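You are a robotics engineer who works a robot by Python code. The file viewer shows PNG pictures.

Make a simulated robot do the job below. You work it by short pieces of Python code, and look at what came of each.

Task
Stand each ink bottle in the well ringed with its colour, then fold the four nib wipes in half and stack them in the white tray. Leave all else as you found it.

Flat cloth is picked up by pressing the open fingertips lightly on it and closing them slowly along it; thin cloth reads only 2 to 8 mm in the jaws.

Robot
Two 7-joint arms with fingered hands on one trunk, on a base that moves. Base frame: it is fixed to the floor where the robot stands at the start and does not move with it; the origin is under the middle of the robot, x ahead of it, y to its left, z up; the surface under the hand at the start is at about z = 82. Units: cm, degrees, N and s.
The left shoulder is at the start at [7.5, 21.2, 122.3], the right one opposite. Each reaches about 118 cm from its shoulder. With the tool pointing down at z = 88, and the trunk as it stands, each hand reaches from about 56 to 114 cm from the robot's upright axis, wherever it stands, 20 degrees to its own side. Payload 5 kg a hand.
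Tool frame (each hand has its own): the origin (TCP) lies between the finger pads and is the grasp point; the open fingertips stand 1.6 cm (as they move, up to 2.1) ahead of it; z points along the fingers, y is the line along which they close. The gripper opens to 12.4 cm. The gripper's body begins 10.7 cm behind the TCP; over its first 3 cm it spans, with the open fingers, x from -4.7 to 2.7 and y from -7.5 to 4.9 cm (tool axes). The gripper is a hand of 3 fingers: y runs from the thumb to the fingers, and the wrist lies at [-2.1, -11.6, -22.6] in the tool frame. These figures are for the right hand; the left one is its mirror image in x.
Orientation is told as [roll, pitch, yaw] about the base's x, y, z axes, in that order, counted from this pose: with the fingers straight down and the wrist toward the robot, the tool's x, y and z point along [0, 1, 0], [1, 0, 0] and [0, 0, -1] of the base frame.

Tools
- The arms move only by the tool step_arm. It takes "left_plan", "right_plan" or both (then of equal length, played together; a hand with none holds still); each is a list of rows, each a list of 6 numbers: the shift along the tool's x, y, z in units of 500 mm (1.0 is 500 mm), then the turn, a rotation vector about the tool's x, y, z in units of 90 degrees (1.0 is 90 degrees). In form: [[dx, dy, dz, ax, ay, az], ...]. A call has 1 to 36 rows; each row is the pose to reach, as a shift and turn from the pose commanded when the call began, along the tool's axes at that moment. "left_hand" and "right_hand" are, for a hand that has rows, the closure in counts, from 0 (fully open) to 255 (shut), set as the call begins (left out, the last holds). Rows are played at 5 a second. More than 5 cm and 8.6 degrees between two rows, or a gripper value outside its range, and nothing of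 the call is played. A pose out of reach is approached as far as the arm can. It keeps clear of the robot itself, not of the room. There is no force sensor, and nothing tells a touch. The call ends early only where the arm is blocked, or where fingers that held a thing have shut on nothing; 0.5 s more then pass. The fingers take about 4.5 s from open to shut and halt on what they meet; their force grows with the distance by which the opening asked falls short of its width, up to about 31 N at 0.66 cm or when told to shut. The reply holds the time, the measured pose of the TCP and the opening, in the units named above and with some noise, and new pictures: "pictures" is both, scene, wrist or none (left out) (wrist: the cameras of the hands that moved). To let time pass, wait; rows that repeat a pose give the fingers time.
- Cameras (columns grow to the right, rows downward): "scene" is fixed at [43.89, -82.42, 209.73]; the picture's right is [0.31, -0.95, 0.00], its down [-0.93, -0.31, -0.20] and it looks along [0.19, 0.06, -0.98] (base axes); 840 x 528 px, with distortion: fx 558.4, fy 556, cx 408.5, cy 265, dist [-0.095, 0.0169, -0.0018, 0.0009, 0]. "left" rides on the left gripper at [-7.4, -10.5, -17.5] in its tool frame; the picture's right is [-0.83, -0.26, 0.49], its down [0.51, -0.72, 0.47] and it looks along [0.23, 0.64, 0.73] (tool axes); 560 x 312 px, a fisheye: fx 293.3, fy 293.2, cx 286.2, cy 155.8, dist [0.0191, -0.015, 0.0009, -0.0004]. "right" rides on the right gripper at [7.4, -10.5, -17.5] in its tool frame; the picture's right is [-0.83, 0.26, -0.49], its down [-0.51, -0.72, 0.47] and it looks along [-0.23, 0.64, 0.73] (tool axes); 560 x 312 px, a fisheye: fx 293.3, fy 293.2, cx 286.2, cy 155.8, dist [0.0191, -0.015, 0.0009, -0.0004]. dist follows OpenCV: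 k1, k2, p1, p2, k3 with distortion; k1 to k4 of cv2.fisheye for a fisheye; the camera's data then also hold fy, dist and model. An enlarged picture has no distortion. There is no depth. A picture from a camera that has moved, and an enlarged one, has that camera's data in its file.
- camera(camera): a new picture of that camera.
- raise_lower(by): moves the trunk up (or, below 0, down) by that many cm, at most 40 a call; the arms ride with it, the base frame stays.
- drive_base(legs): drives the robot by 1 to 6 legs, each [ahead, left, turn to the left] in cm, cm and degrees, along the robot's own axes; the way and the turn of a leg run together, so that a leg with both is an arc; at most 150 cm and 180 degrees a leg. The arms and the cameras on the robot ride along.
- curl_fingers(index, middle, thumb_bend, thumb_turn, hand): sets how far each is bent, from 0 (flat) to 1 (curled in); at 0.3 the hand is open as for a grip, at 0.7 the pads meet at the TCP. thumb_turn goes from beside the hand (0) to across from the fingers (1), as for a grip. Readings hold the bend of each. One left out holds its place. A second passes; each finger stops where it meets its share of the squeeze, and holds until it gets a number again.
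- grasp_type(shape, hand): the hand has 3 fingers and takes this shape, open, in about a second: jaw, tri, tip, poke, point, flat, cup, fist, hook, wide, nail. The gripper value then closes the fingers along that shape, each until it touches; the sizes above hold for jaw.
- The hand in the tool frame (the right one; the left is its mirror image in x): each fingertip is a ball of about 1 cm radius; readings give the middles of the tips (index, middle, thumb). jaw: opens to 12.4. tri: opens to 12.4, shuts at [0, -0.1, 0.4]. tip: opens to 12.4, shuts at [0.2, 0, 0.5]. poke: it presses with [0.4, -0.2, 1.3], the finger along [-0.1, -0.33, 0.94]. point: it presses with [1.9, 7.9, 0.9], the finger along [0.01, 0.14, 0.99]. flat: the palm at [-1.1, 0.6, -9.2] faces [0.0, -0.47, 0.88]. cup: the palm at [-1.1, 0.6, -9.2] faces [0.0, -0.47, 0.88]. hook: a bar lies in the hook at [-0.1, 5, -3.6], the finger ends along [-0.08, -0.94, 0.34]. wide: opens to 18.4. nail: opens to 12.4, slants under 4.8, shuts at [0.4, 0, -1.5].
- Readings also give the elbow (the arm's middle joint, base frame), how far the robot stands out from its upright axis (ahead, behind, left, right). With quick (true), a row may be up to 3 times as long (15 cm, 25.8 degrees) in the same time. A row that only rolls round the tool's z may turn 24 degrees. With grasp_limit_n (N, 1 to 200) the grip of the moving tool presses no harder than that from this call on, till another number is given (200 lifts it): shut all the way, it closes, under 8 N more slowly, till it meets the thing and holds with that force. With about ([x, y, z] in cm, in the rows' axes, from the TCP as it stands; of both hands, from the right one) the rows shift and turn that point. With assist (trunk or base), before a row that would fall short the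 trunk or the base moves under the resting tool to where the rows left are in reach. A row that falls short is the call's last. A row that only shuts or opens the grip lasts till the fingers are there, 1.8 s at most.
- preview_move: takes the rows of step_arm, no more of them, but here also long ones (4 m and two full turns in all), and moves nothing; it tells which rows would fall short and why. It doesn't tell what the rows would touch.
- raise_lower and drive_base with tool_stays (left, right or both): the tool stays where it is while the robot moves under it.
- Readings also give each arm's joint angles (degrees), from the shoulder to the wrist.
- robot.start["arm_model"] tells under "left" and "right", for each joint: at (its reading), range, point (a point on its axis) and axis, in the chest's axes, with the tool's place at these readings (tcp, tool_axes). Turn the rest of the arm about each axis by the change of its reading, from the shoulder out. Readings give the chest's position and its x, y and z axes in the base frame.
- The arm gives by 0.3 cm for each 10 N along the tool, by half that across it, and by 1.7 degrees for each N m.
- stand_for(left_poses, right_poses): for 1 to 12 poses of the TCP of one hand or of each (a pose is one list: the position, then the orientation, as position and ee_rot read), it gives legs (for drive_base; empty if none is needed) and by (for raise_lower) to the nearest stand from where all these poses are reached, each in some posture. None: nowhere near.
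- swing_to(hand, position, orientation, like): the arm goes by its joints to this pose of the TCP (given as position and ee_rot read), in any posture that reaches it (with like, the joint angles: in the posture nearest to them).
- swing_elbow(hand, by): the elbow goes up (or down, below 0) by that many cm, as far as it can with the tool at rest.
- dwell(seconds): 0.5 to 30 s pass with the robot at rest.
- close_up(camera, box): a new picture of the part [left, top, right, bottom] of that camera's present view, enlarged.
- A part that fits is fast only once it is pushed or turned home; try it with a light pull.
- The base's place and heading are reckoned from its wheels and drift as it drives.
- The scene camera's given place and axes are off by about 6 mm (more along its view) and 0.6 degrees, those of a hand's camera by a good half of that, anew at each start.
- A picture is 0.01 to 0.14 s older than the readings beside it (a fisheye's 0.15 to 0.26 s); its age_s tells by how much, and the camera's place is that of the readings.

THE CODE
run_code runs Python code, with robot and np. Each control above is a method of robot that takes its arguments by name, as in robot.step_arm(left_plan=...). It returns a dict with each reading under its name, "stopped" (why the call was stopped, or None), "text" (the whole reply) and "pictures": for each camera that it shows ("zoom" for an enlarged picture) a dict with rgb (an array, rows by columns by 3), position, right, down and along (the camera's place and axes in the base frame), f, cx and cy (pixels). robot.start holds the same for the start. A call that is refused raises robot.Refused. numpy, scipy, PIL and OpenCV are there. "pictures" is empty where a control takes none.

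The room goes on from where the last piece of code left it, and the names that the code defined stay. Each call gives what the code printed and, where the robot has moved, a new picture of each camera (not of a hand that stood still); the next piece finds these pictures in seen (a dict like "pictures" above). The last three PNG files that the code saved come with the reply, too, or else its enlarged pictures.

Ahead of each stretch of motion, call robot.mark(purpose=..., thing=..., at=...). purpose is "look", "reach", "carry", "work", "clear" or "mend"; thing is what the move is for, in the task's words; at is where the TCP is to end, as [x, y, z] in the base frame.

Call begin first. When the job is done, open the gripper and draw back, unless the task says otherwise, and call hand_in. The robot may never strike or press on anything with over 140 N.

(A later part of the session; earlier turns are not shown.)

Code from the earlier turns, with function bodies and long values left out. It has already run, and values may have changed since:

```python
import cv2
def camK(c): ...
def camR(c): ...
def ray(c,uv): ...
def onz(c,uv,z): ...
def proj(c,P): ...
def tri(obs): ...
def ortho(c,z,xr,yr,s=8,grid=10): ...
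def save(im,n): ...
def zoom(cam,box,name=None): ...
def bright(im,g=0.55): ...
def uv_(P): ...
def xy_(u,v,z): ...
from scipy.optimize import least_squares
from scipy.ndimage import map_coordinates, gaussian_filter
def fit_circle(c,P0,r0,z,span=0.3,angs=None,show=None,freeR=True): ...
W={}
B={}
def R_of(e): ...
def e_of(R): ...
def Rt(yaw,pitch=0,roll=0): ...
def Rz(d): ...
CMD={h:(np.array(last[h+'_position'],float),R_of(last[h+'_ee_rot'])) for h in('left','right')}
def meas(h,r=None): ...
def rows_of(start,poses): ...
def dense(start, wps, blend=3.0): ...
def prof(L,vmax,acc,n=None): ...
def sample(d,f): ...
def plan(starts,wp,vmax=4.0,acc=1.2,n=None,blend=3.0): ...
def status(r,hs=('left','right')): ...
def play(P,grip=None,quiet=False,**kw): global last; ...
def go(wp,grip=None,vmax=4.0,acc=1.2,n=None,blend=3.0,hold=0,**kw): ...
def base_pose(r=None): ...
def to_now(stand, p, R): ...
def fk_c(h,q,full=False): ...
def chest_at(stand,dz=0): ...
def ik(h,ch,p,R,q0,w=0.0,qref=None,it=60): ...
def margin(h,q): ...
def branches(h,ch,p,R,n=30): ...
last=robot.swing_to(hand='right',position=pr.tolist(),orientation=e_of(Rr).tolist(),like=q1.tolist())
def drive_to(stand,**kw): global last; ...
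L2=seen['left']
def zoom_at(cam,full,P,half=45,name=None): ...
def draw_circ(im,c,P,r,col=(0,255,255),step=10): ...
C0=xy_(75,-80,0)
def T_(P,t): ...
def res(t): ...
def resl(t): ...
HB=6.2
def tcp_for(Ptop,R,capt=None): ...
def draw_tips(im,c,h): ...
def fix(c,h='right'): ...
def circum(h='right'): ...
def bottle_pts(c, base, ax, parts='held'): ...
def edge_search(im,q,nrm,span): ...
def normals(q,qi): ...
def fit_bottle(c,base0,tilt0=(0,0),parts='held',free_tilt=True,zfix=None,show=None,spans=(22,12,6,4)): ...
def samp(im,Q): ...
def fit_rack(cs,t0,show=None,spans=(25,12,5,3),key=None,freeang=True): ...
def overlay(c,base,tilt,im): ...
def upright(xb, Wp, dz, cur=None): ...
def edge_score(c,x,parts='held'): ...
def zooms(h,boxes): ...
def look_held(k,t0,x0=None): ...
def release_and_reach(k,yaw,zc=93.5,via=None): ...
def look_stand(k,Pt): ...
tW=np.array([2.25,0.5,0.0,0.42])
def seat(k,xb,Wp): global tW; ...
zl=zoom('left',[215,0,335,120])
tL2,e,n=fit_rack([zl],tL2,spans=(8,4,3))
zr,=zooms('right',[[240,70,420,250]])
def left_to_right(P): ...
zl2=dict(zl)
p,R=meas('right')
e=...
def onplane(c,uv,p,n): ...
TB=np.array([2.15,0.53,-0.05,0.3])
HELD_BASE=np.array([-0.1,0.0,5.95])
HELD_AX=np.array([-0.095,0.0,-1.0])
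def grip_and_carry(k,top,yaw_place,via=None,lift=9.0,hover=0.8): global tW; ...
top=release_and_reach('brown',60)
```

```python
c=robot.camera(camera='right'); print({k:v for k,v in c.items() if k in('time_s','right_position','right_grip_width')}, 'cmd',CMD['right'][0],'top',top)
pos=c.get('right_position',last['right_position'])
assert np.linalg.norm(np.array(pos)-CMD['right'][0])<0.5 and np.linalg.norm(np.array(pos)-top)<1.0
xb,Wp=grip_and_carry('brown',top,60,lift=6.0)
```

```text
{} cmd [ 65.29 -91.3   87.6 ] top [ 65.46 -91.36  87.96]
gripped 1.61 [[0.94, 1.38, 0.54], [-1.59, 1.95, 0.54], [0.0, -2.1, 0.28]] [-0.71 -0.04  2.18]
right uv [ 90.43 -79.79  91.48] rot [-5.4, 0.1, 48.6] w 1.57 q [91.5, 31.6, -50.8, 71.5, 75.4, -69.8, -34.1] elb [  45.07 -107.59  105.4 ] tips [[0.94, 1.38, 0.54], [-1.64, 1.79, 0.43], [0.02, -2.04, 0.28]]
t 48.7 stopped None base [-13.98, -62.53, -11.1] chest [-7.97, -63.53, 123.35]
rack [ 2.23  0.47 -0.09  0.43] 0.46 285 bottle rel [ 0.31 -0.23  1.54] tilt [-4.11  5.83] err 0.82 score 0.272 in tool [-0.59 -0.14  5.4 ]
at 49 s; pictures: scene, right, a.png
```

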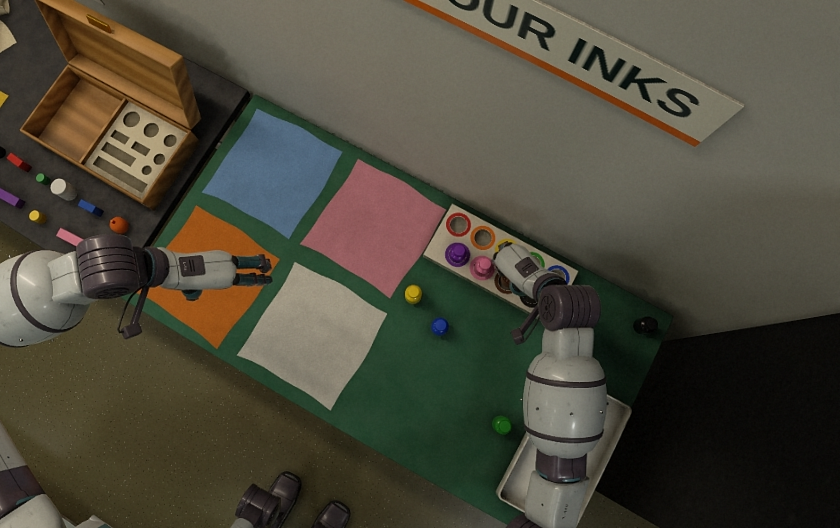

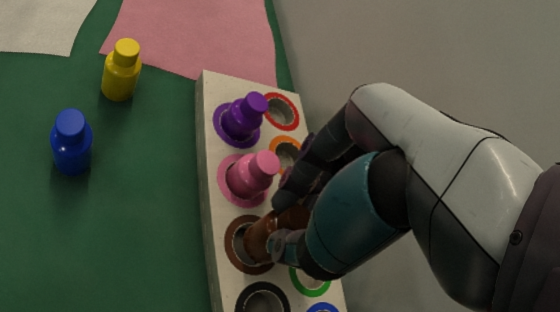

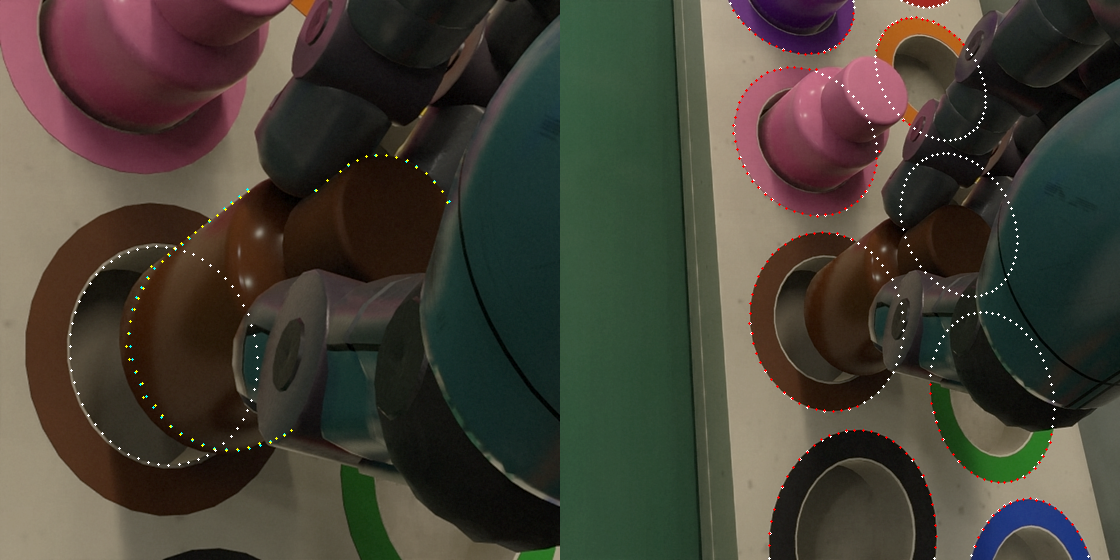

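```python
_fc={}
def feat(c):
    key=id(c['rgb'])
    if key not in _fc:
        a=np.stack([gaussian_filter(c['rgb'][...,i]/255.,1.0) for i in range(3)],-1); s=a.sum(-1,keepdims=True)+0.06
        if len(_fc)>8: _fc.clear()
        _fc[key]=(c['rgb'],np.concatenate([0.6*a**0.6,1.0*(a+0.02)/s],-1))
    return _fc[key][1]
def sampN(im,Q): return np.stack([map_coordinates(im[...,i],[Q[:,1],Q[:,0]],order=1,mode='nearest') for i in range(im.shape[2])],-1)
def edge_search(im,q,nrm,span):
    ts=np.arange(-span,span+.01,0.5); t=np.c_[-nrm[:,1],nrm[:,0]]; v=0
    for o in (-2,0,2):
        Q=q[:,None]+ts[None,:,None]*nrm[:,None]+o*t[:,None]; v=v+sampN(im,Q.reshape(-1,2)).reshape(len(q),len(ts),-1)
    g=np.linalg.norm(np.gradient(v,axis=1),axis=2)*np.exp(-0.5*(ts/span)**2)
    return q+ts[np.argmax(g,1)][:,None]*nrm
def edge_score(c,x,parts='held'):
    im=feat(c); P,_=bottle_pts(c,x[:3],np.array([x[3],x[4],1.]),parts); q=proj(c,P); n=normals(q,None)
    if not np.isfinite(q).all(): return -1
    return float(np.sqrt(np.linalg.norm(sampN(im,q+1.5*n)-sampN(im,q-1.5*n),axis=1)).mean())
def fit_bottle(c,base0,tilt0=(0,0),parts='held',free_tilt=True,zfix=None,show=None,spans=(22,12,6,4)):
    im=feat(c); x=np.r_[base0,tilt0].astype(float); tilt0=np.array(tilt0,float)
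    mk=lambda x:bottle_pts(c,x[:3],np.array([x[3],x[4],1.]),parts)
    for sp in spans:
        P,Pi=mk(x); q=proj(c,P); n=normals(q,None); E=edge_search(im,q,n,sp)
        def f(x):
            r=((proj(c,mk(x)[0])-E)*n).sum(1)
            return np.r_[r,(x[3:]-tilt0)*(2 if free_tilt else 3000),[0 if zfix is None else (x[2]-zfix)*100]]
        s=least_squares(f,x,loss='soft_l1',f_scale=1.0 if sp<10 else 2.0); x=s.x
    if show is not None:
        for p in proj(c,mk(x)[0]): cv2.circle(show,(int(round(p[0])),int(round(p[1]))),1,(0,255,255),-1)
        for p in E: cv2.circle(show,(int(round(p[0])),int(round(p[1]))),1,(255,255,0),-1)
    return x,float(np.median(abs(s.fun[:-3])))
def left_check(k,x,Wp,dz=None):
    global tL2
    zl=zoom('left',[245,0,335,90]); t,e,n=fit_rack([zl],tL2,spans=(6,4,3)); im=bright(zl['rgb'],.7)
    Wl=T_(W[k],t); overlay(zl,Wl+(x[:3]-Wp),x[3:],im); q=np.clip(proj(zl,Wl+[0,0,3]).astype(int),130,430)
    return cv2.resize(im[q[1]-130:q[1]+130,q[0]-130:q[0]+130],(560,560),interpolation=cv2.INTER_CUBIC)
def look_held(k,t0,x0=None):
    p,R=meas('right')
    z1,z2=zooms('right',[[222,172,332,282],[170,130,352,312]])
    im1=bright(z1['rgb'],.65); im2=bright(z2['rgb'],.8)
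    t,e2,n=fit_rack([z2,z1],np.array(t0,float),show=im2,spans=(14,8,4,3))
    best=None
    for b0,tl in ([(x0[:3],x0[3:])] if x0 is not None else [])+[(p+R@np.array([a,b,5.9]),np.array((R@np.array([-a-0.65,-b,-6.2]))[:2]/6.2)) for a,b in((0.3,0.1),(-0.3,0.0),(0,-0.4),(0,0.6),(-0.8,0.1))]:
        try: x,e=fit_bottle(z1,b0,tilt0=np.array(tl),spans=(16,9,5,3))
        except Exception as ex: continue
        sc=edge_score(z1,x)
        if best is None or sc>best[0]: best=(sc,x,e)
    x,e=fit_bottle(z1,best[1][:3],tilt0=best[1][3:],spans=(3,),show=im1)
    Wp=T_(W[k],t); draw_circ(im1,z1,Wp,2.03,(255,255,255),6)
    print('rack',t,round(e2,2),n,'bottle rel',x[:3]-Wp,'tilt',np.degrees(x[3:]),'err',round(e,2),'score',round(best[0],3),'in tool',R.T@(x[:3]-p))
    save(np.hstack([im1,im2,left_check(k,x,Wp)]),'a.png'); return x,t,Wp
xb,tW,Wp=look_held('brown',tW)
```

```text
rack [ 2.23  0.47 -0.08  0.43] 0.47 279 bottle rel [ 0.35 -0.23  0.9 ] tilt [1.95 6.87] err 0.35 score 0.366 in tool [-0.56 -0.11  6.05]
at 49 s; pictures: a.png
```

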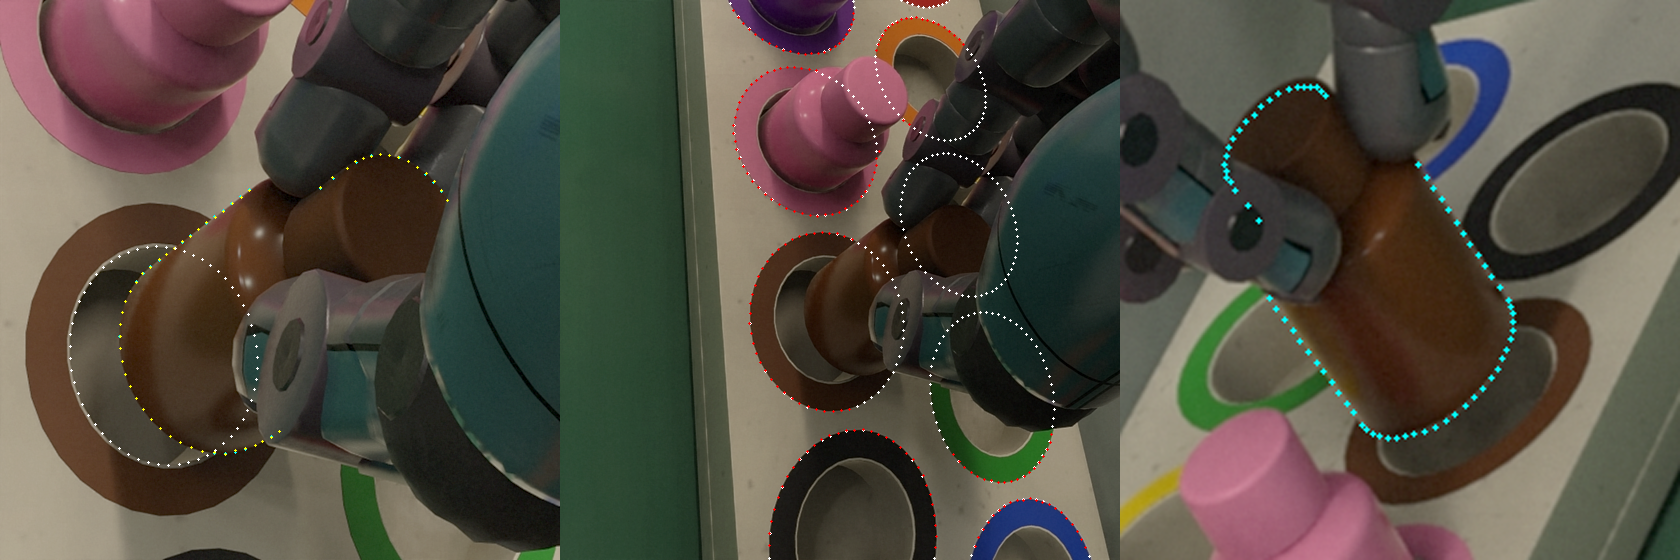

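```python
xb[3:]*=0.85
xb,Wp=seat('brown',xb,Wp)
```

```text
rack [ 2.17  0.61 -0.04  0.35] 0.49 294 bottle rel [ 0.06 -0.13  0.37] tilt [-0.25  0.87] err 0.36 score 0.367 in tool [-0.59 -0.13  6.03]
right uv [ 89.95 -80.16  88.96] rot [-2.2, -6.1, 48.5] w 1.58 q [86.9, 32.6, -47.0, 71.2, 80.1, -65.9, -38.0] elb [  43.29 -108.46  102.71] tips [[0.94, 1.38, 0.54], [-1.64, 1.79, 0.43], [0.02, -2.04, 0.28]]
t 51.3 stopped None base [-13.97, -62.53, -11.1] chest [-7.98, -63.53, 123.35]
[ 2.2   0.63 -0.08  0.5 ] 0.43350225400286085
at 51 s; pictures: scene, right, a.png, b.png
```

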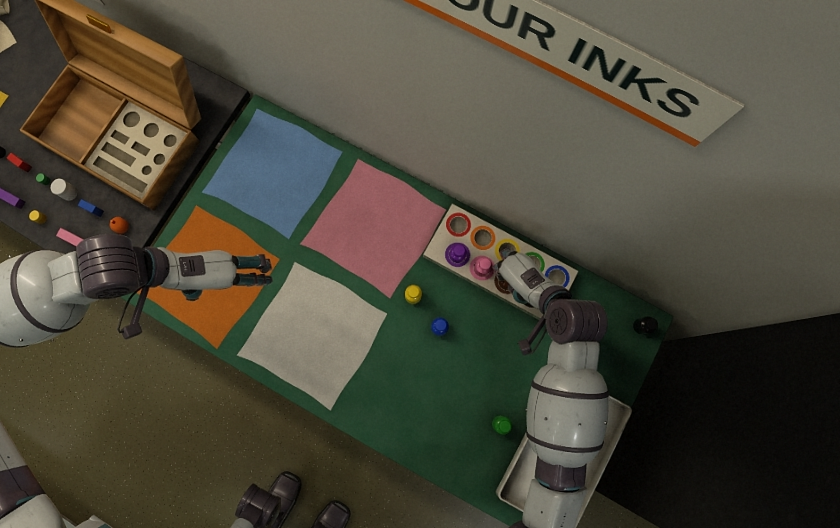

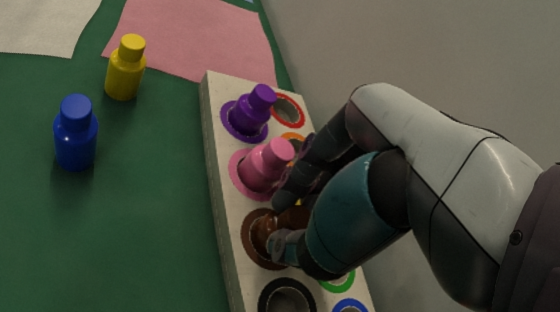

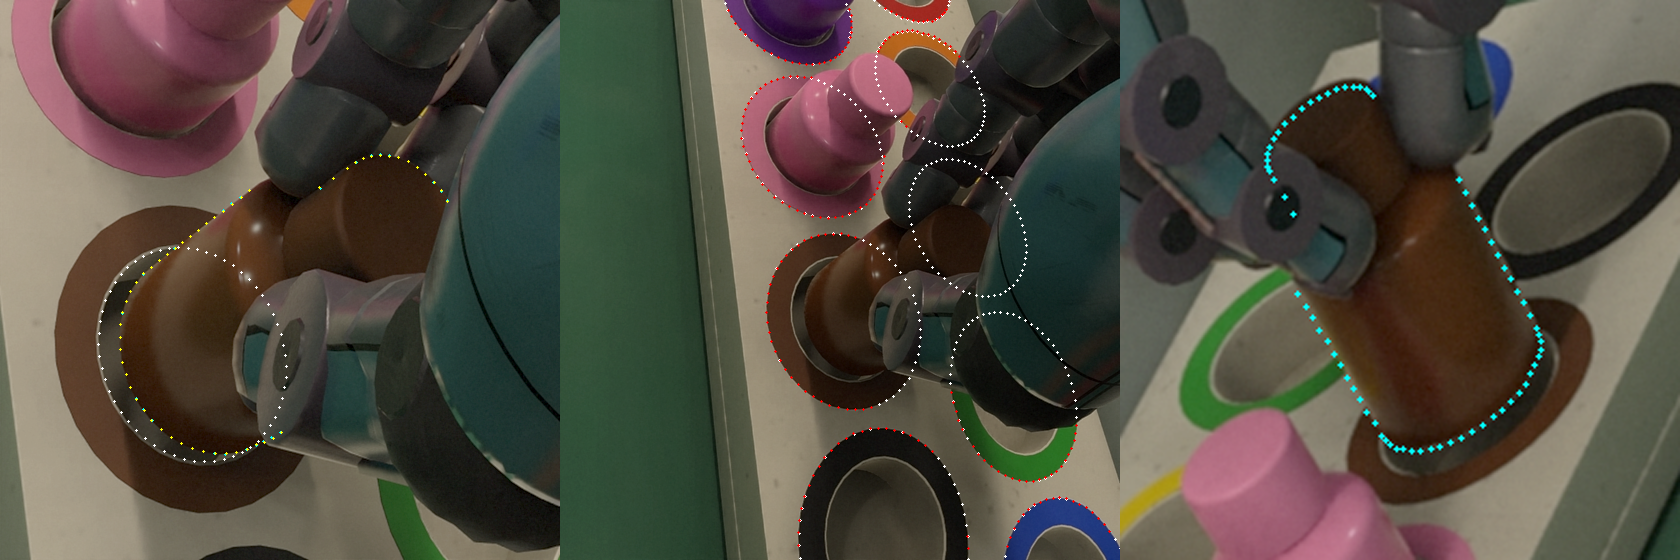

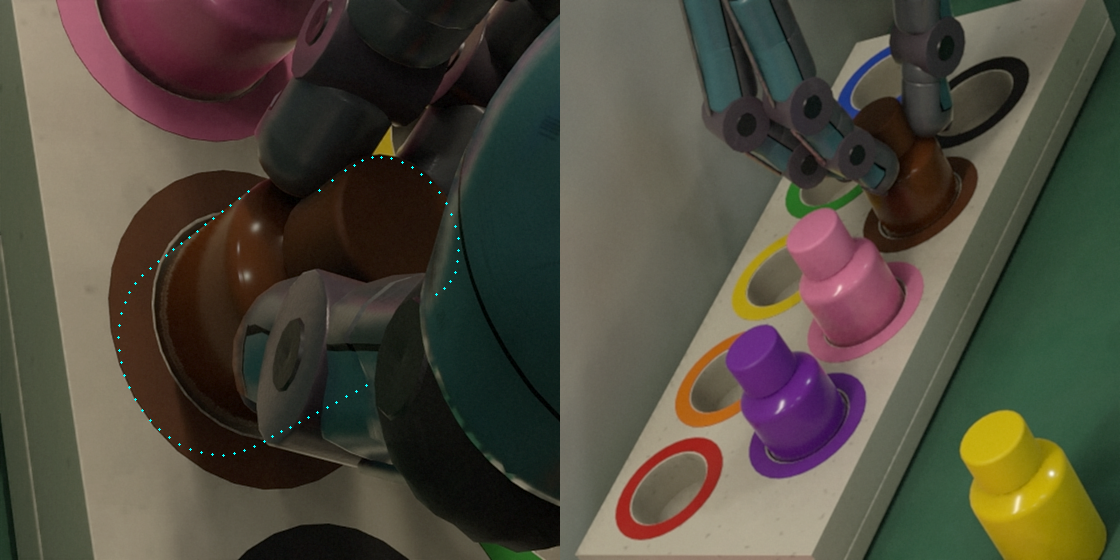

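```python
HELD_BASE=np.array([-0.3,-0.05,5.98]); HELD_AX=np.array([-0.08,0.0,-1.0]); CAPT=np.array([-0.3,0.25,-0.3])
def A_(u,v,z): return T_(xy_(u,v,z),[2.2,0.5,0,0.35])
via=[(A_(86,-99,95),Rt(-15),6.0)]
p0,R0=CMD['right']; tg=tcp_for(T_(B['black'],TB),Rt(-55))
P=plan(CMD,{'right':[(np.r_[p0[:2],94.5],R0,2.0)]+via+[(np.r_[tg[:2],94],Rt(-55),2.5),(tg,Rt(-55))]})
print(len(P['right']),robot.preview_move(right_plan=rows_of(CMD['right'],P['right']))['text'])
pts=np.array([[0.85,5.6,-3.6],[-1.6,6.2,-3.6],[2.0,4.2,-10.7],[-3.5,4.2,-10.7],[7.4,-10.5,-17.5]])
print('max u',max((uv_(p+pts@R.T)[:,0]).max() for p,R in P['right'])+1.3-2.05)
top=release_and_reach('black',-55,via=via)
```

```text
25 every row is in reach
right fingertips at the last pose, as now bent (base frame): [[75.6, -130.3, 87.0], [73.5, -131.6, 87.1], [73.4, -127.5, 87.2]]
max u 101.12335226438326
right uv [  97.93 -112.4    87.55] rot [0.0, 0.0, -66.3] w 4.36 q [94.1, 32.4, -49.5, 50.6, 23.8, -80.1, 65.4] elb [  45.51 -108.21  107.29] tips [[0.94, 3.21, 0.48], [-1.6, 3.23, 0.44], [-0.03, -3.21, 0.3]]
t 58.7 stopped None base [-13.97, -62.53, -11.1] chest [-7.97, -63.52, 123.3]
black top [  73.75 -130.08   88.08] vs predicted [-0.17 -0.33  0.23] in tool [-0.76  0.55 -0.53] err 0.53 score 0.227
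at 59 s; pictures: scene, right, a.png
```

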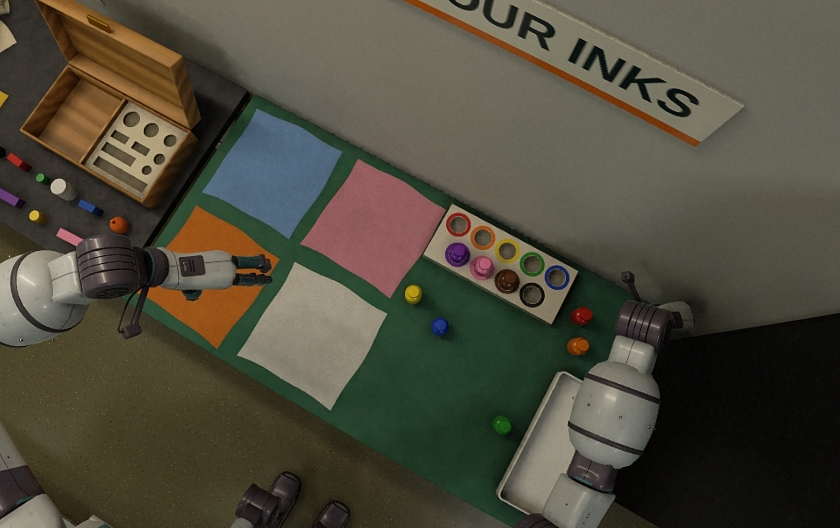

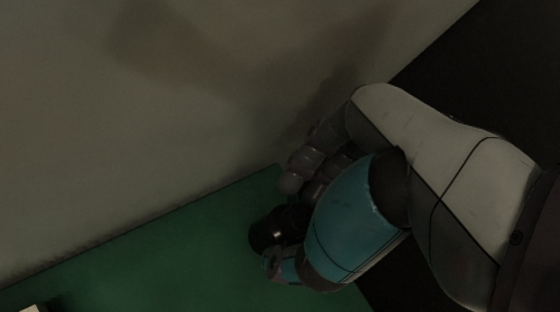

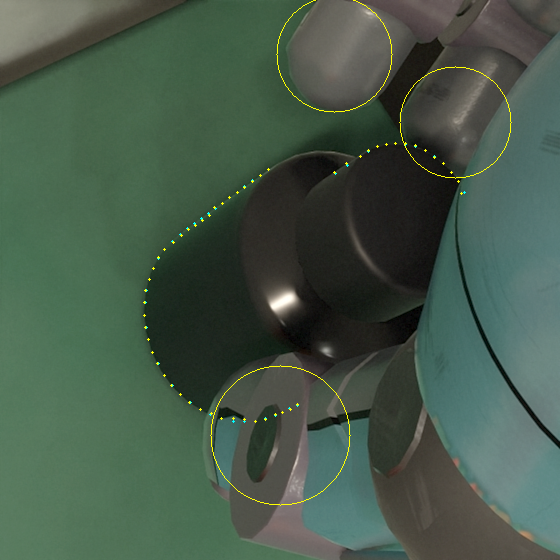

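```python
Rf=fix(seen['right']); d=ray(Rf,[(476,0),(392,80)]); n1=np.cross(d[0],d[1]); o1=Rf['position']
a=T_(np.array([43.89,-82.42,100]),TB); b=T_(np.array([90.84,-180.09,100]),TB)
s_=((o1-a)@n1)/((b-a)@n1); print('cabinet rear corner (arm frame)',uv_(a+s_*(b-a)))
via=[(A_(87.5,-103,97),Rt(-30),5.0)]
xb,Wp=grip_and_carry('black',top,45,via=via)
```

```text
cabinet rear corner (arm frame) [ 104.2  -128.4    99.95]
gripped 1.96 [[0.87, 1.62, 0.5], [-1.48, 1.9, 0.51], [0.0, -2.08, 0.22]] [-0.52 -0.01  2.14]
right uv [ 90.49 -85.91  91.37] rot [-4.4, 0.0, 33.8] w 1.72 q [89.0, 36.3, -48.7, 75.2, 68.9, -67.8, -20.3] elb [  42.57 -111.06  104.88] tips [[0.91, 1.47, 0.44], [-1.53, 1.68, 0.34], [-0.03, -1.97, 0.34]]
t 66.1 stopped None base [-13.98, -62.53, -11.1] chest [-7.99, -63.53, 123.4]
rack [ 2.27  0.41 -0.09  0.38] 0.48 264 bottle rel [0.01 0.3  0.54] tilt [7.49 2.69] err 0.57 score 0.307 in tool [-0.29 -0.04  6.26]
at 66 s; pictures: scene, right, a.png
```

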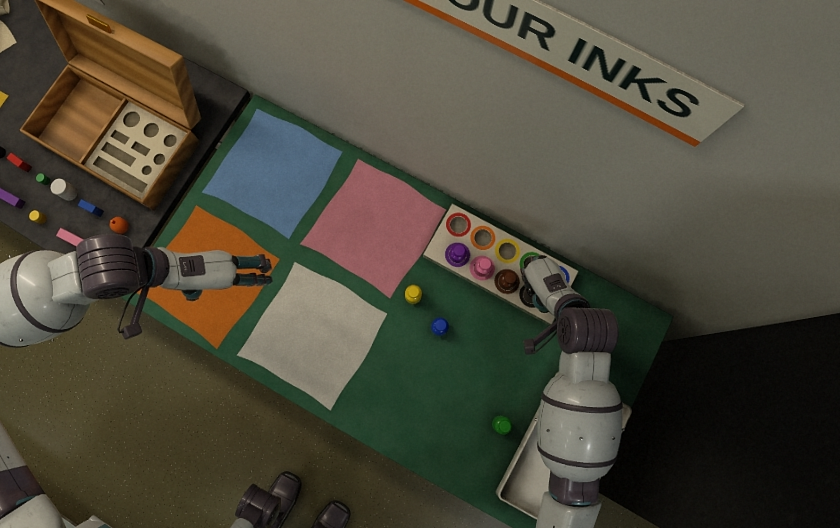

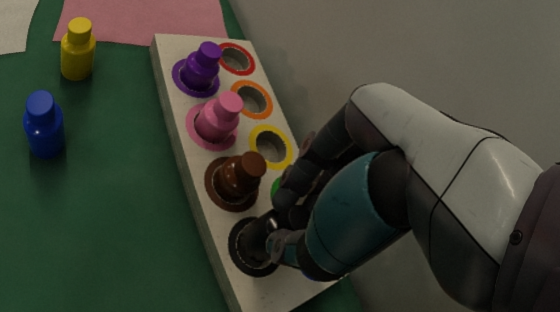

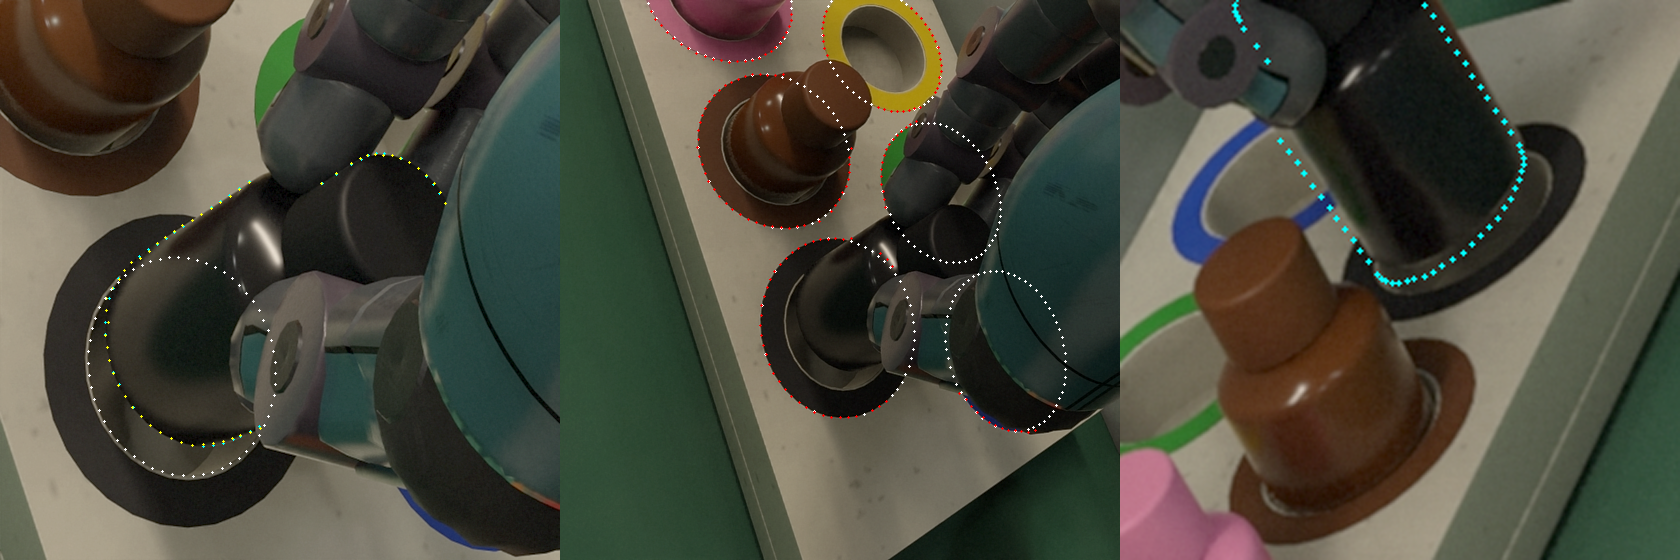

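```python
def joint_fit(views,rel0,tilt0,spans=(8,5,3)):
    x=np.r_[rel0,tilt0].astype(float)
    def pts(x,c,Wc,parts): return bottle_pts(c,Wc+x[:3],np.array([x[3],x[4],1.]),parts)[0]
    for sp in spans:
        dat=[]
        for c,Wc,parts,w in views:
            q=proj(c,pts(x,c,Wc,parts)); n=normals(q,None); E=edge_search(feat(c),q,n,sp); H,Wd=c['rgb'].shape[:2]
            ok=(q[:,0]>5)&(q[:,0]<Wd-5)&(q[:,1]>5)&(q[:,1]<H-5); dat.append((c,Wc,parts,E,n,w*ok))
        f=lambda x:np.concatenate([((proj(c,pts(x,c,Wc,parts))-E)*n).sum(1)*w for c,Wc,parts,E,n,w in dat])
        s=least_squares(f,x,loss='soft_l1',f_scale=1.0); x=s.x
    return x,float(np.median(abs(s.fun)))
def look_held(k,t0,x0=None):
    global tL2
    p,R=meas('right')
    z1,z2=zooms('right',[[222,172,332,282],[170,130,352,312]])
    im1=bright(z1['rgb'],.6)
    t,e2,n=fit_rack([z2,z1],np.array(t0,float),spans=(14,8,4,3)); Wp=T_(W[k],t)
    q=proj(L2,T_(W[k],tL2)+[0,0,2]); cy=max(q[1],45); zl=zoom('left',[q[0]-45,cy-45,q[0]+45,cy+45]); tl,el,nl=fit_rack([zl],tL2,spans=(8,4,3)); Wl=T_(W[k],tl)
    best=None
    for b0,tl0 in ([(x0[:3],x0[3:])] if x0 is not None else [])+[(p+R@np.array([a,b,5.9]),np.array((R@np.array([-a-0.65,-b,-6.2]))[:2]/6.2)) for a,b in((0.3,0.1),(-0.3,0.0),(0,-0.4),(0,0.6),(-0.8,0.1))]:
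        try: x,e=fit_bottle(z1,b0,tilt0=np.array(tl0),spans=(16,9,5,3),zfix=(p+R@np.array([-0.3,0,5.95]))[2])
        except Exception as ex: continue
        sc=edge_score(z1,x)
        if best is None or sc>best[0]: best=(sc,x,e)
    xr,e=joint_fit([(z1,Wp,'held',1.0),(zl,Wl,'all',1.0)],best[1][:3]-Wp,best[1][3:]); x=np.r_[xr[:3]+Wp,xr[3:]]
    P,_=bottle_pts(z1,x[:3],np.array([*x[3:],1.]))
    for q in proj(z1,P): cv2.circle(im1,(int(round(q[0])),int(round(q[1]))),1,(0,255,255),-1)
    draw_circ(im1,z1,Wp,2.03,(255,255,255),6)
    im=bright(zl['rgb'],.6); overlay(zl,Wl+xr[:3],xr[3:],im); draw_circ(im,zl,Wl,2.9,(255,255,255),12); q=np.clip(proj(zl,Wl+[0,0,3]).astype(int),150,410)
    im=cv2.resize(im[q[1]-150:q[1]+150,q[0]-150:q[0]+150],(560,560),interpolation=cv2.INTER_CUBIC)
    print('rack',t,round(e2,2),n,'| bottle rel',xr[:3],'tilt',np.degrees(xr[3:]),'err',round(e,2),'in tool',R.T@(x[:3]-p),'| right only',best[1][:3]-Wp,np.degrees(best[1][3:]))
    save(np.hstack([im1,im]),'a.png'); return x,t,Wp
print(last['time_s'],last['right_position'],last['right_grip_width'])
xb,tW,Wp=look_held('black',tW)
```

```text
66.1 [72.08, -101.85, 91.37] 1.72
rack [ 2.26  0.41 -0.08  0.39] 0.49 253 | bottle rel [-0.1   0.33  0.87] tilt [5.1 2.6] err 0.84 in tool [-0.23 -0.12  5.91] | right only [-0.09  0.31  0.84] [5.32 2.72]
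at 66 s; pictures: a.png
```

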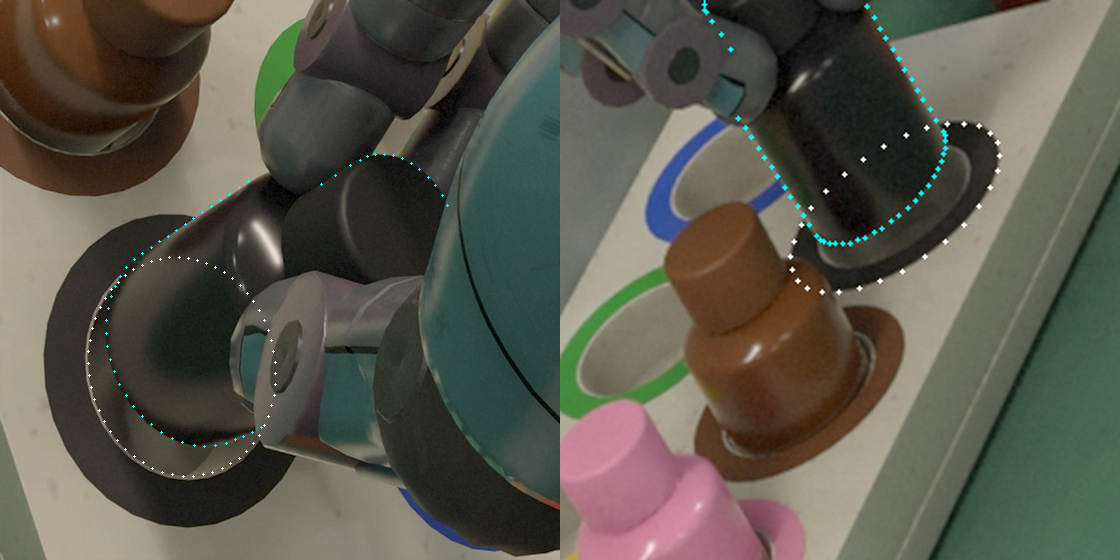

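```python
xb,Wp=seat('black',xb,Wp)
```

```text
rack [ 2.3   0.41 -0.09  0.37] 0.49 264 | bottle rel [-0.07  0.1   0.27] tilt [ 0.28 -1.49] err 0.42 in tool [-0.06 -0.08  5.95] | right only [-0.09  0.1   0.3 ] [ 0.05 -1.49]
right uv [ 90.22 -86.44  88.92] rot [-6.6, -5.4, 34.0] w 1.53 q [84.3, 38.7, -47.2, 78.7, 68.2, -60.3, -21.5] elb [  40.09 -112.77  102.6 ] tips [[0.91, 1.47, 0.44], [-1.51, 1.64, 0.46], [-0.04, -2.04, 0.37]]
t 68.7 stopped None base [-13.98, -62.53, -11.1] chest [-8.0, -63.49, 123.41]
[ 2.28  0.46 -0.04  0.41] 0.45620482814720875
at 69 s; pictures: scene, right, a.png, b.png
```

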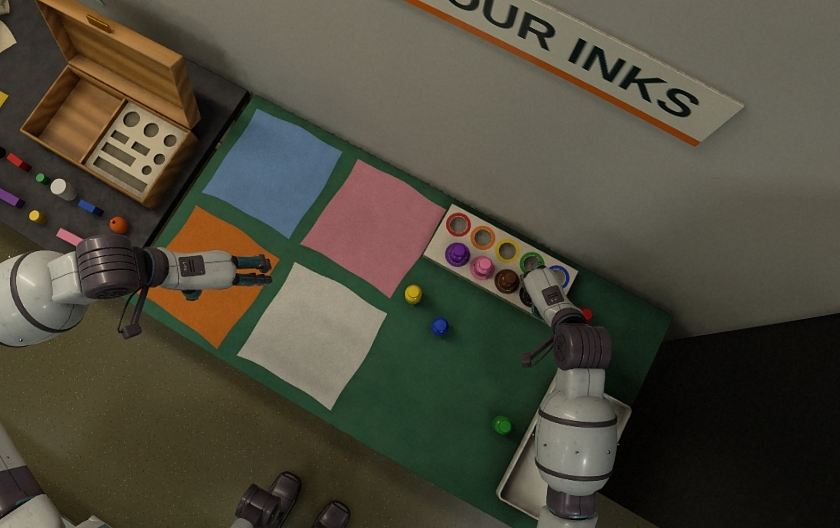

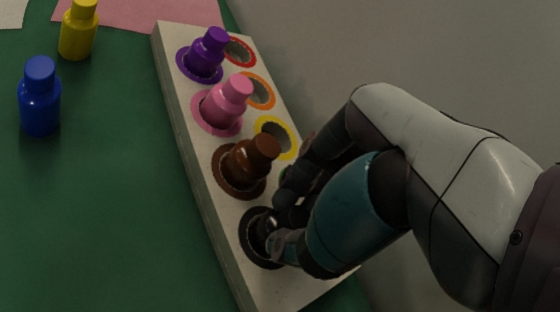

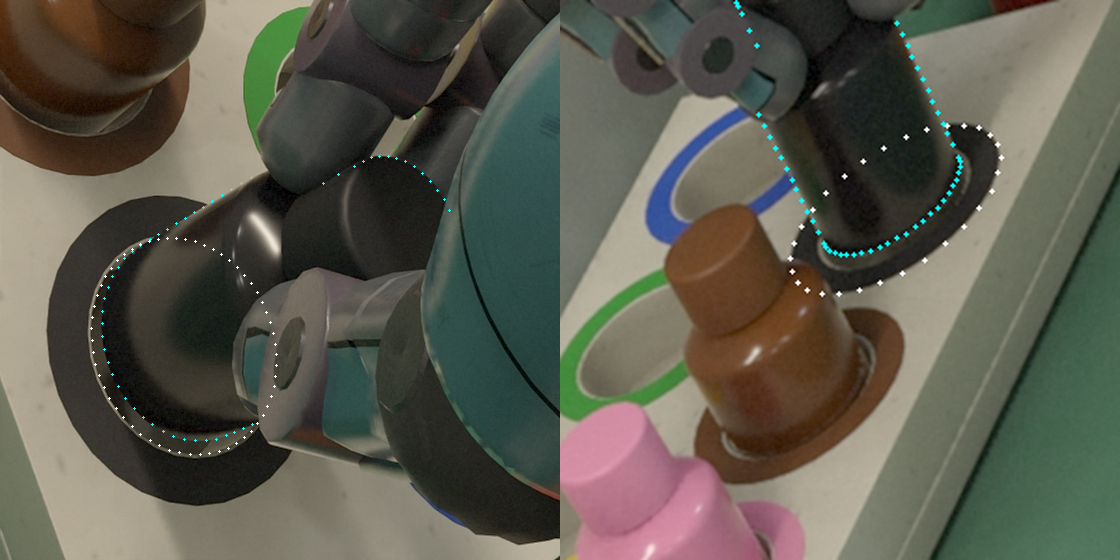

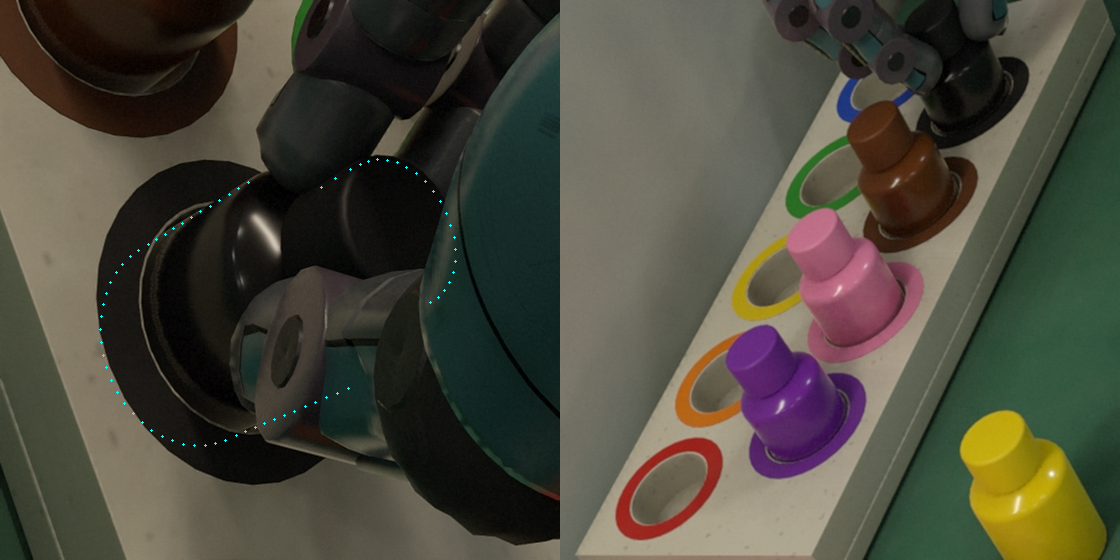

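```python
HELD_BASE=np.array([-0.2,-0.05,5.95]); HELD_AX=np.array([-0.095,0.04,-1.0]); TB=np.array([2.05,0.53,0.0,0.3])
def look_stand(k,Pt):
    p,R=meas('right'); z1,=zooms('right',[[222,172,332,282]]); im=bright(z1['rgb'],.7); best=None
    for d in ([0,0,0],[.3,0,0],[-.3,0,0],[0,.3,0],[0,-.3,0]):
        x,e=fit_bottle(z1,Pt-[0,0,HB]+d,free_tilt=False,spans=(16,9,5,3)); sc=edge_score(z1,x)
        if best is None or sc>best[0]: best=(sc,x)
    x,e=fit_bottle(z1,best[1][:3],free_tilt=False,spans=(3,),show=im); top=x[:3]+[0,0,HB]
    draw_tips(im,z1,'right'); save(im,'s.png'); print(k,'top',top,'vs predicted',top-Pt,'in tool',R.T@(top-p),'err',round(e,2),'score',round(best[0],3)); return top
top=release_and_reach('blue',60)
Pt=T_(B['blue'],TB)
if np.linalg.norm(top-Pt)<0.55: xb,Wp=grip_and_carry('blue',top,66,lift=9.3)
```

```text
right uv [ 73.89 -71.93  87.53] rot [0.2, -0.1, 48.6] w 4.32 q [80.3, 38.8, -51.8, 99.8, 70.7, -69.0, -12.6] elb [  38.52 -112.69  100.  ] tips [[0.86, 3.1, 0.43], [-1.6, 3.05, 0.52], [0.05, -3.34, 0.35]]
t 73.6 stopped None base [-13.98, -62.53, -11.1] chest [-7.97, -63.52, 123.3]
blue top [ 58.78 -85.03  88.1 ] vs predicted [-0.05  0.01  0.2 ] in tool [-0.28  0.09 -0.57] err 0.38 score 0.391
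gripped 2.07 [[0.82, 1.69, 0.43], [-1.63, 1.76, 0.53], [0.06, -2.03, 0.34]] [-0.45  0.01  2.11]
right uv [ 96.82 -89.61  91.31] rot [-5.4, -2.3, 54.7] w 1.65 q [96.7, 27.6, -45.8, 46.7, 83.5, -73.9, -61.0] elb [  47.85 -104.79  108.59] tips [[0.88, 1.63, 0.5], [-1.5, 1.62, 0.39], [0.09, -2.0, 0.31]]
t 79.0 stopped None base [-13.97, -62.53, -11.1] chest [-7.96, -63.51, 123.32]
rack [2.26 0.5  0.01 0.43] 0.48 239 | bottle rel [0.06 0.18 0.53] tilt [0.56 2.88] err 0.44 in tool [-0.05  0.01  6.1 ] | right only [-0.04  0.19  0.71] [0.8  1.17]
at 79 s; pictures: scene, right, s.png, a.png
```

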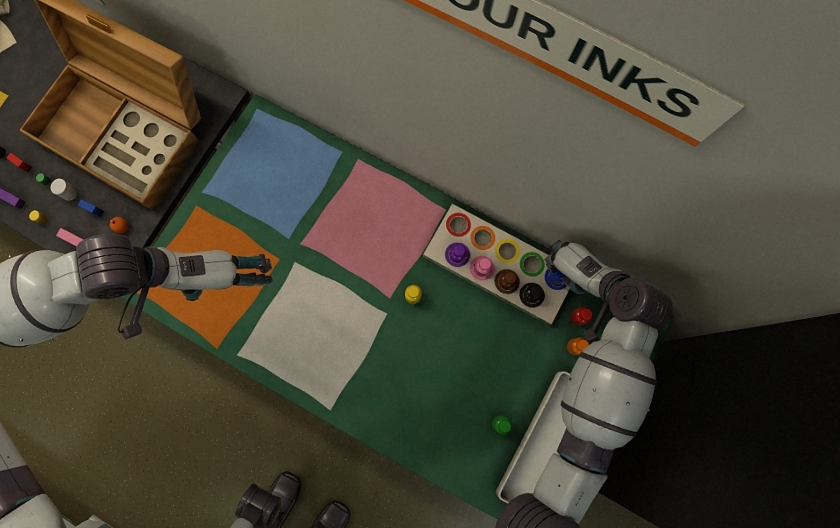

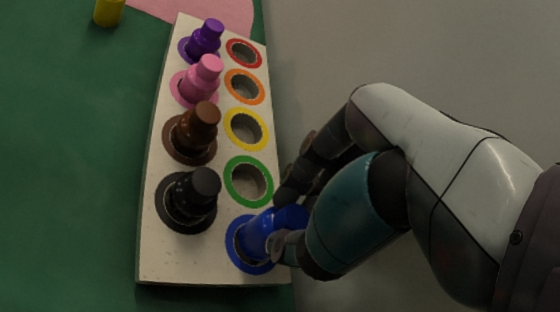

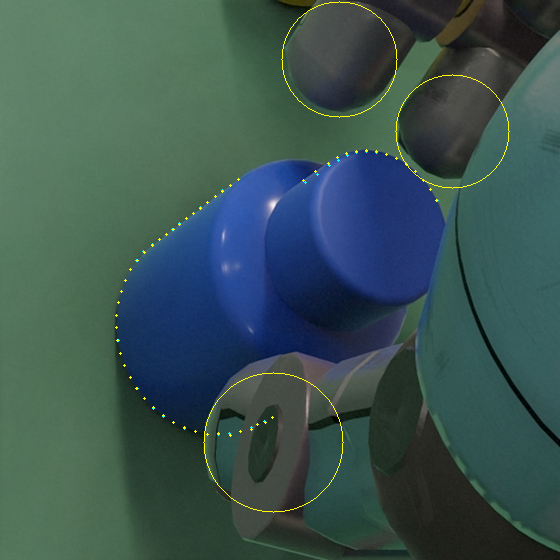

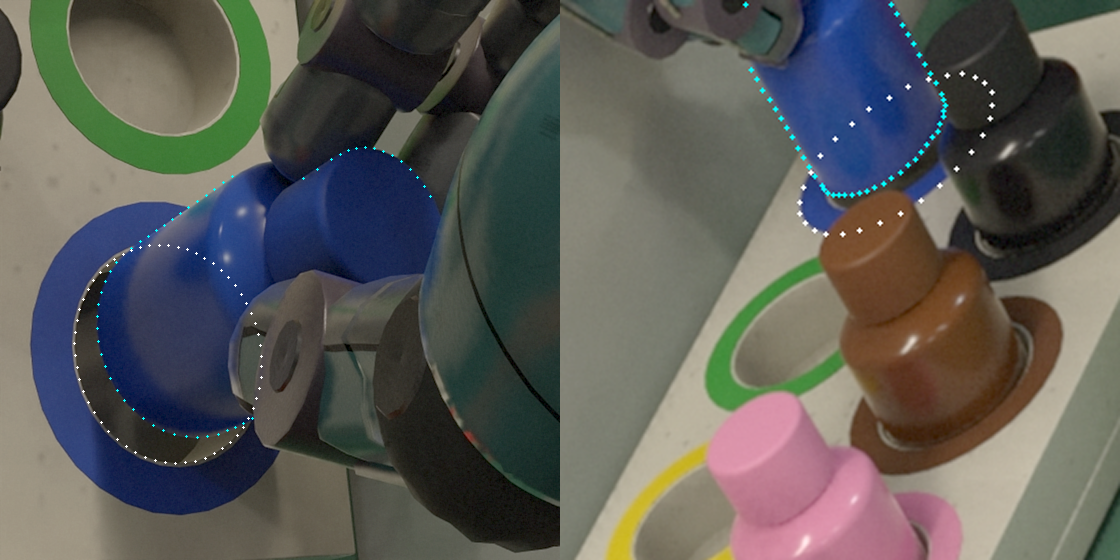

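```python
def seat(k,xb,Wp):
    global tW
    b=upright(xb,Wp,-1.7); robot.mark(purpose='carry',thing=k+' ink bottle',at=b[0].tolist())
    tilt=np.degrees(np.hypot(*xb[3:])); off=np.linalg.norm((xb[:3]-Wp)[:2])
    if tilt>4 or off>0.35:
        go({'right':[upright(xb,Wp,0.35)]},n=3,hold=1,quiet=True)
        xb,tW,Wp=look_held(k,tW,np.r_[Wp+[0,0,.35],0,0])
        if np.degrees(np.hypot(*xb[3:]))>3 or np.linalg.norm((xb[:3]-Wp)[:2])>0.35: print('NOT SEATED: check'); return xb,Wp
    h=max(0.1,min(0.35,xb[2]-Wp[2]-0.1))
    go({'right':[upright(xb,Wp,h),upright(xb,Wp,-1.7)]},n=7,blend=0.1,hold=1)
    z1,z2=zooms('right',[[222,172,332,282],[170,130,352,312]]); t,e2,n=fit_rack([z2,z1],tW,spans=(14,8,4,3)); print(t,e2)
    im=bright(z1['rgb'],.7); overlay(z1,T_(W[k],t)-[0,0,1.7],(0,0),im)
    save(np.hstack([im,bright(zoom('left',[245,0,335,90])['rgb'],.8)]),'b.png'); return xb,Wp
xb,Wp=seat('blue',xb,Wp)
```

```text
right uv [ 96.82 -90.19  89.07] rot [-4.1, -4.9, 54.6] w 1.65 q [95.1, 27.1, -43.7, 44.0, 85.5, -73.0, -64.3] elb [  47.62 -104.55  107.5 ] tips [[0.88, 1.63, 0.5], [-1.5, 1.62, 0.39], [0.09, -2.0, 0.31]]
t 80.8 stopped None base [-13.98, -62.53, -11.1] chest [-7.97, -63.51, 123.33]
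[ 2.26  0.47 -0.1   0.46] 0.4473602990796547
at 81 s; pictures: scene, right, b.png
```

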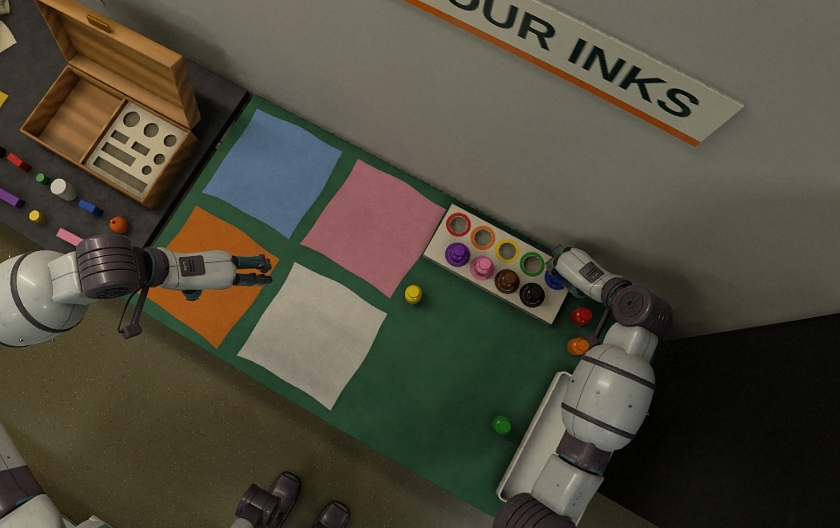

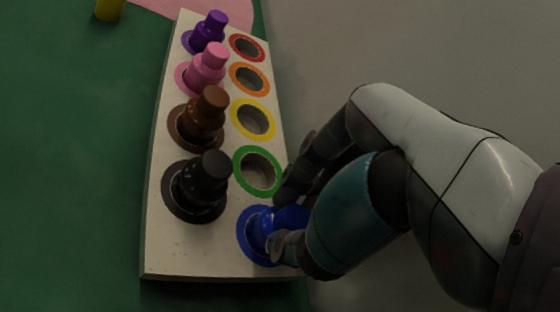

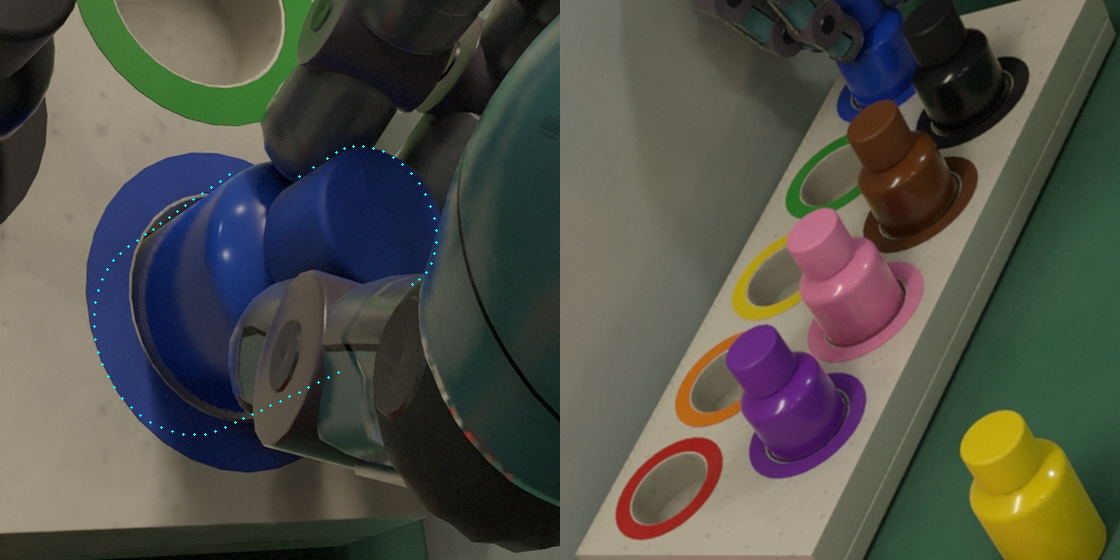

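```python
HELD_BASE=np.array([-0.15,-0.03,6.0]); HELD_AX=np.array([-0.095,0.055,-1.0])
top=release_and_reach('green',55)
if np.linalg.norm(top-T_(B['green'],TB))<0.55: xb,Wp=grip_and_carry('green',top,63,lift=9.3)
```

```text
right uv [ 61.74 -94.39  87.58] rot [0.0, 0.2, 44.0] w 4.33 q [63.2, 69.3, -40.2, 114.8, 85.7, -59.0, -21.2] elb [  19.62 -128.95  108.2 ] tips [[0.9, 3.22, 0.44], [-1.44, 3.12, 0.5], [0.05, -3.31, 0.43]]
t 86.3 stopped None base [-13.98, -62.53, -11.1] chest [-7.96, -63.51, 123.31]
green top [  42.5  -104.68   88.01] vs predicted [0.03 0.04 0.11] in tool [-0.26  0.12 -0.43] err 0.47 score 0.319
gripped 1.73 [[0.82, 1.68, 0.48], [-1.69, 1.77, 0.59], [0.05, -2.0, 0.38]] [-0.5   0.03  2.11]
right uv [ 96.73 -83.26  91.5 ] rot [-5.4, -3.1, 52.0] w 1.57 q [95.4, 26.0, -47.3, 52.7, 80.7, -70.1, -51.7] elb [  48.05 -103.55  107.49] tips [[0.86, 1.7, 0.5], [-1.54, 1.5, 0.37], [0.02, -2.04, 0.24]]
t 92.0 stopped None base [-13.98, -62.53, -11.1] chest [-7.98, -63.53, 123.35]
rack [ 2.21  0.42 -0.    0.41] 0.49 273 | bottle rel [0.16 0.31 0.77] tilt [-0.98  1.14] err 0.64 in tool [-0.05  0.09  6.08] | right only [0.09 0.31 0.91] [-1.28  0.66]
at 92 s; pictures: scene, right, s.png, a.png
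```

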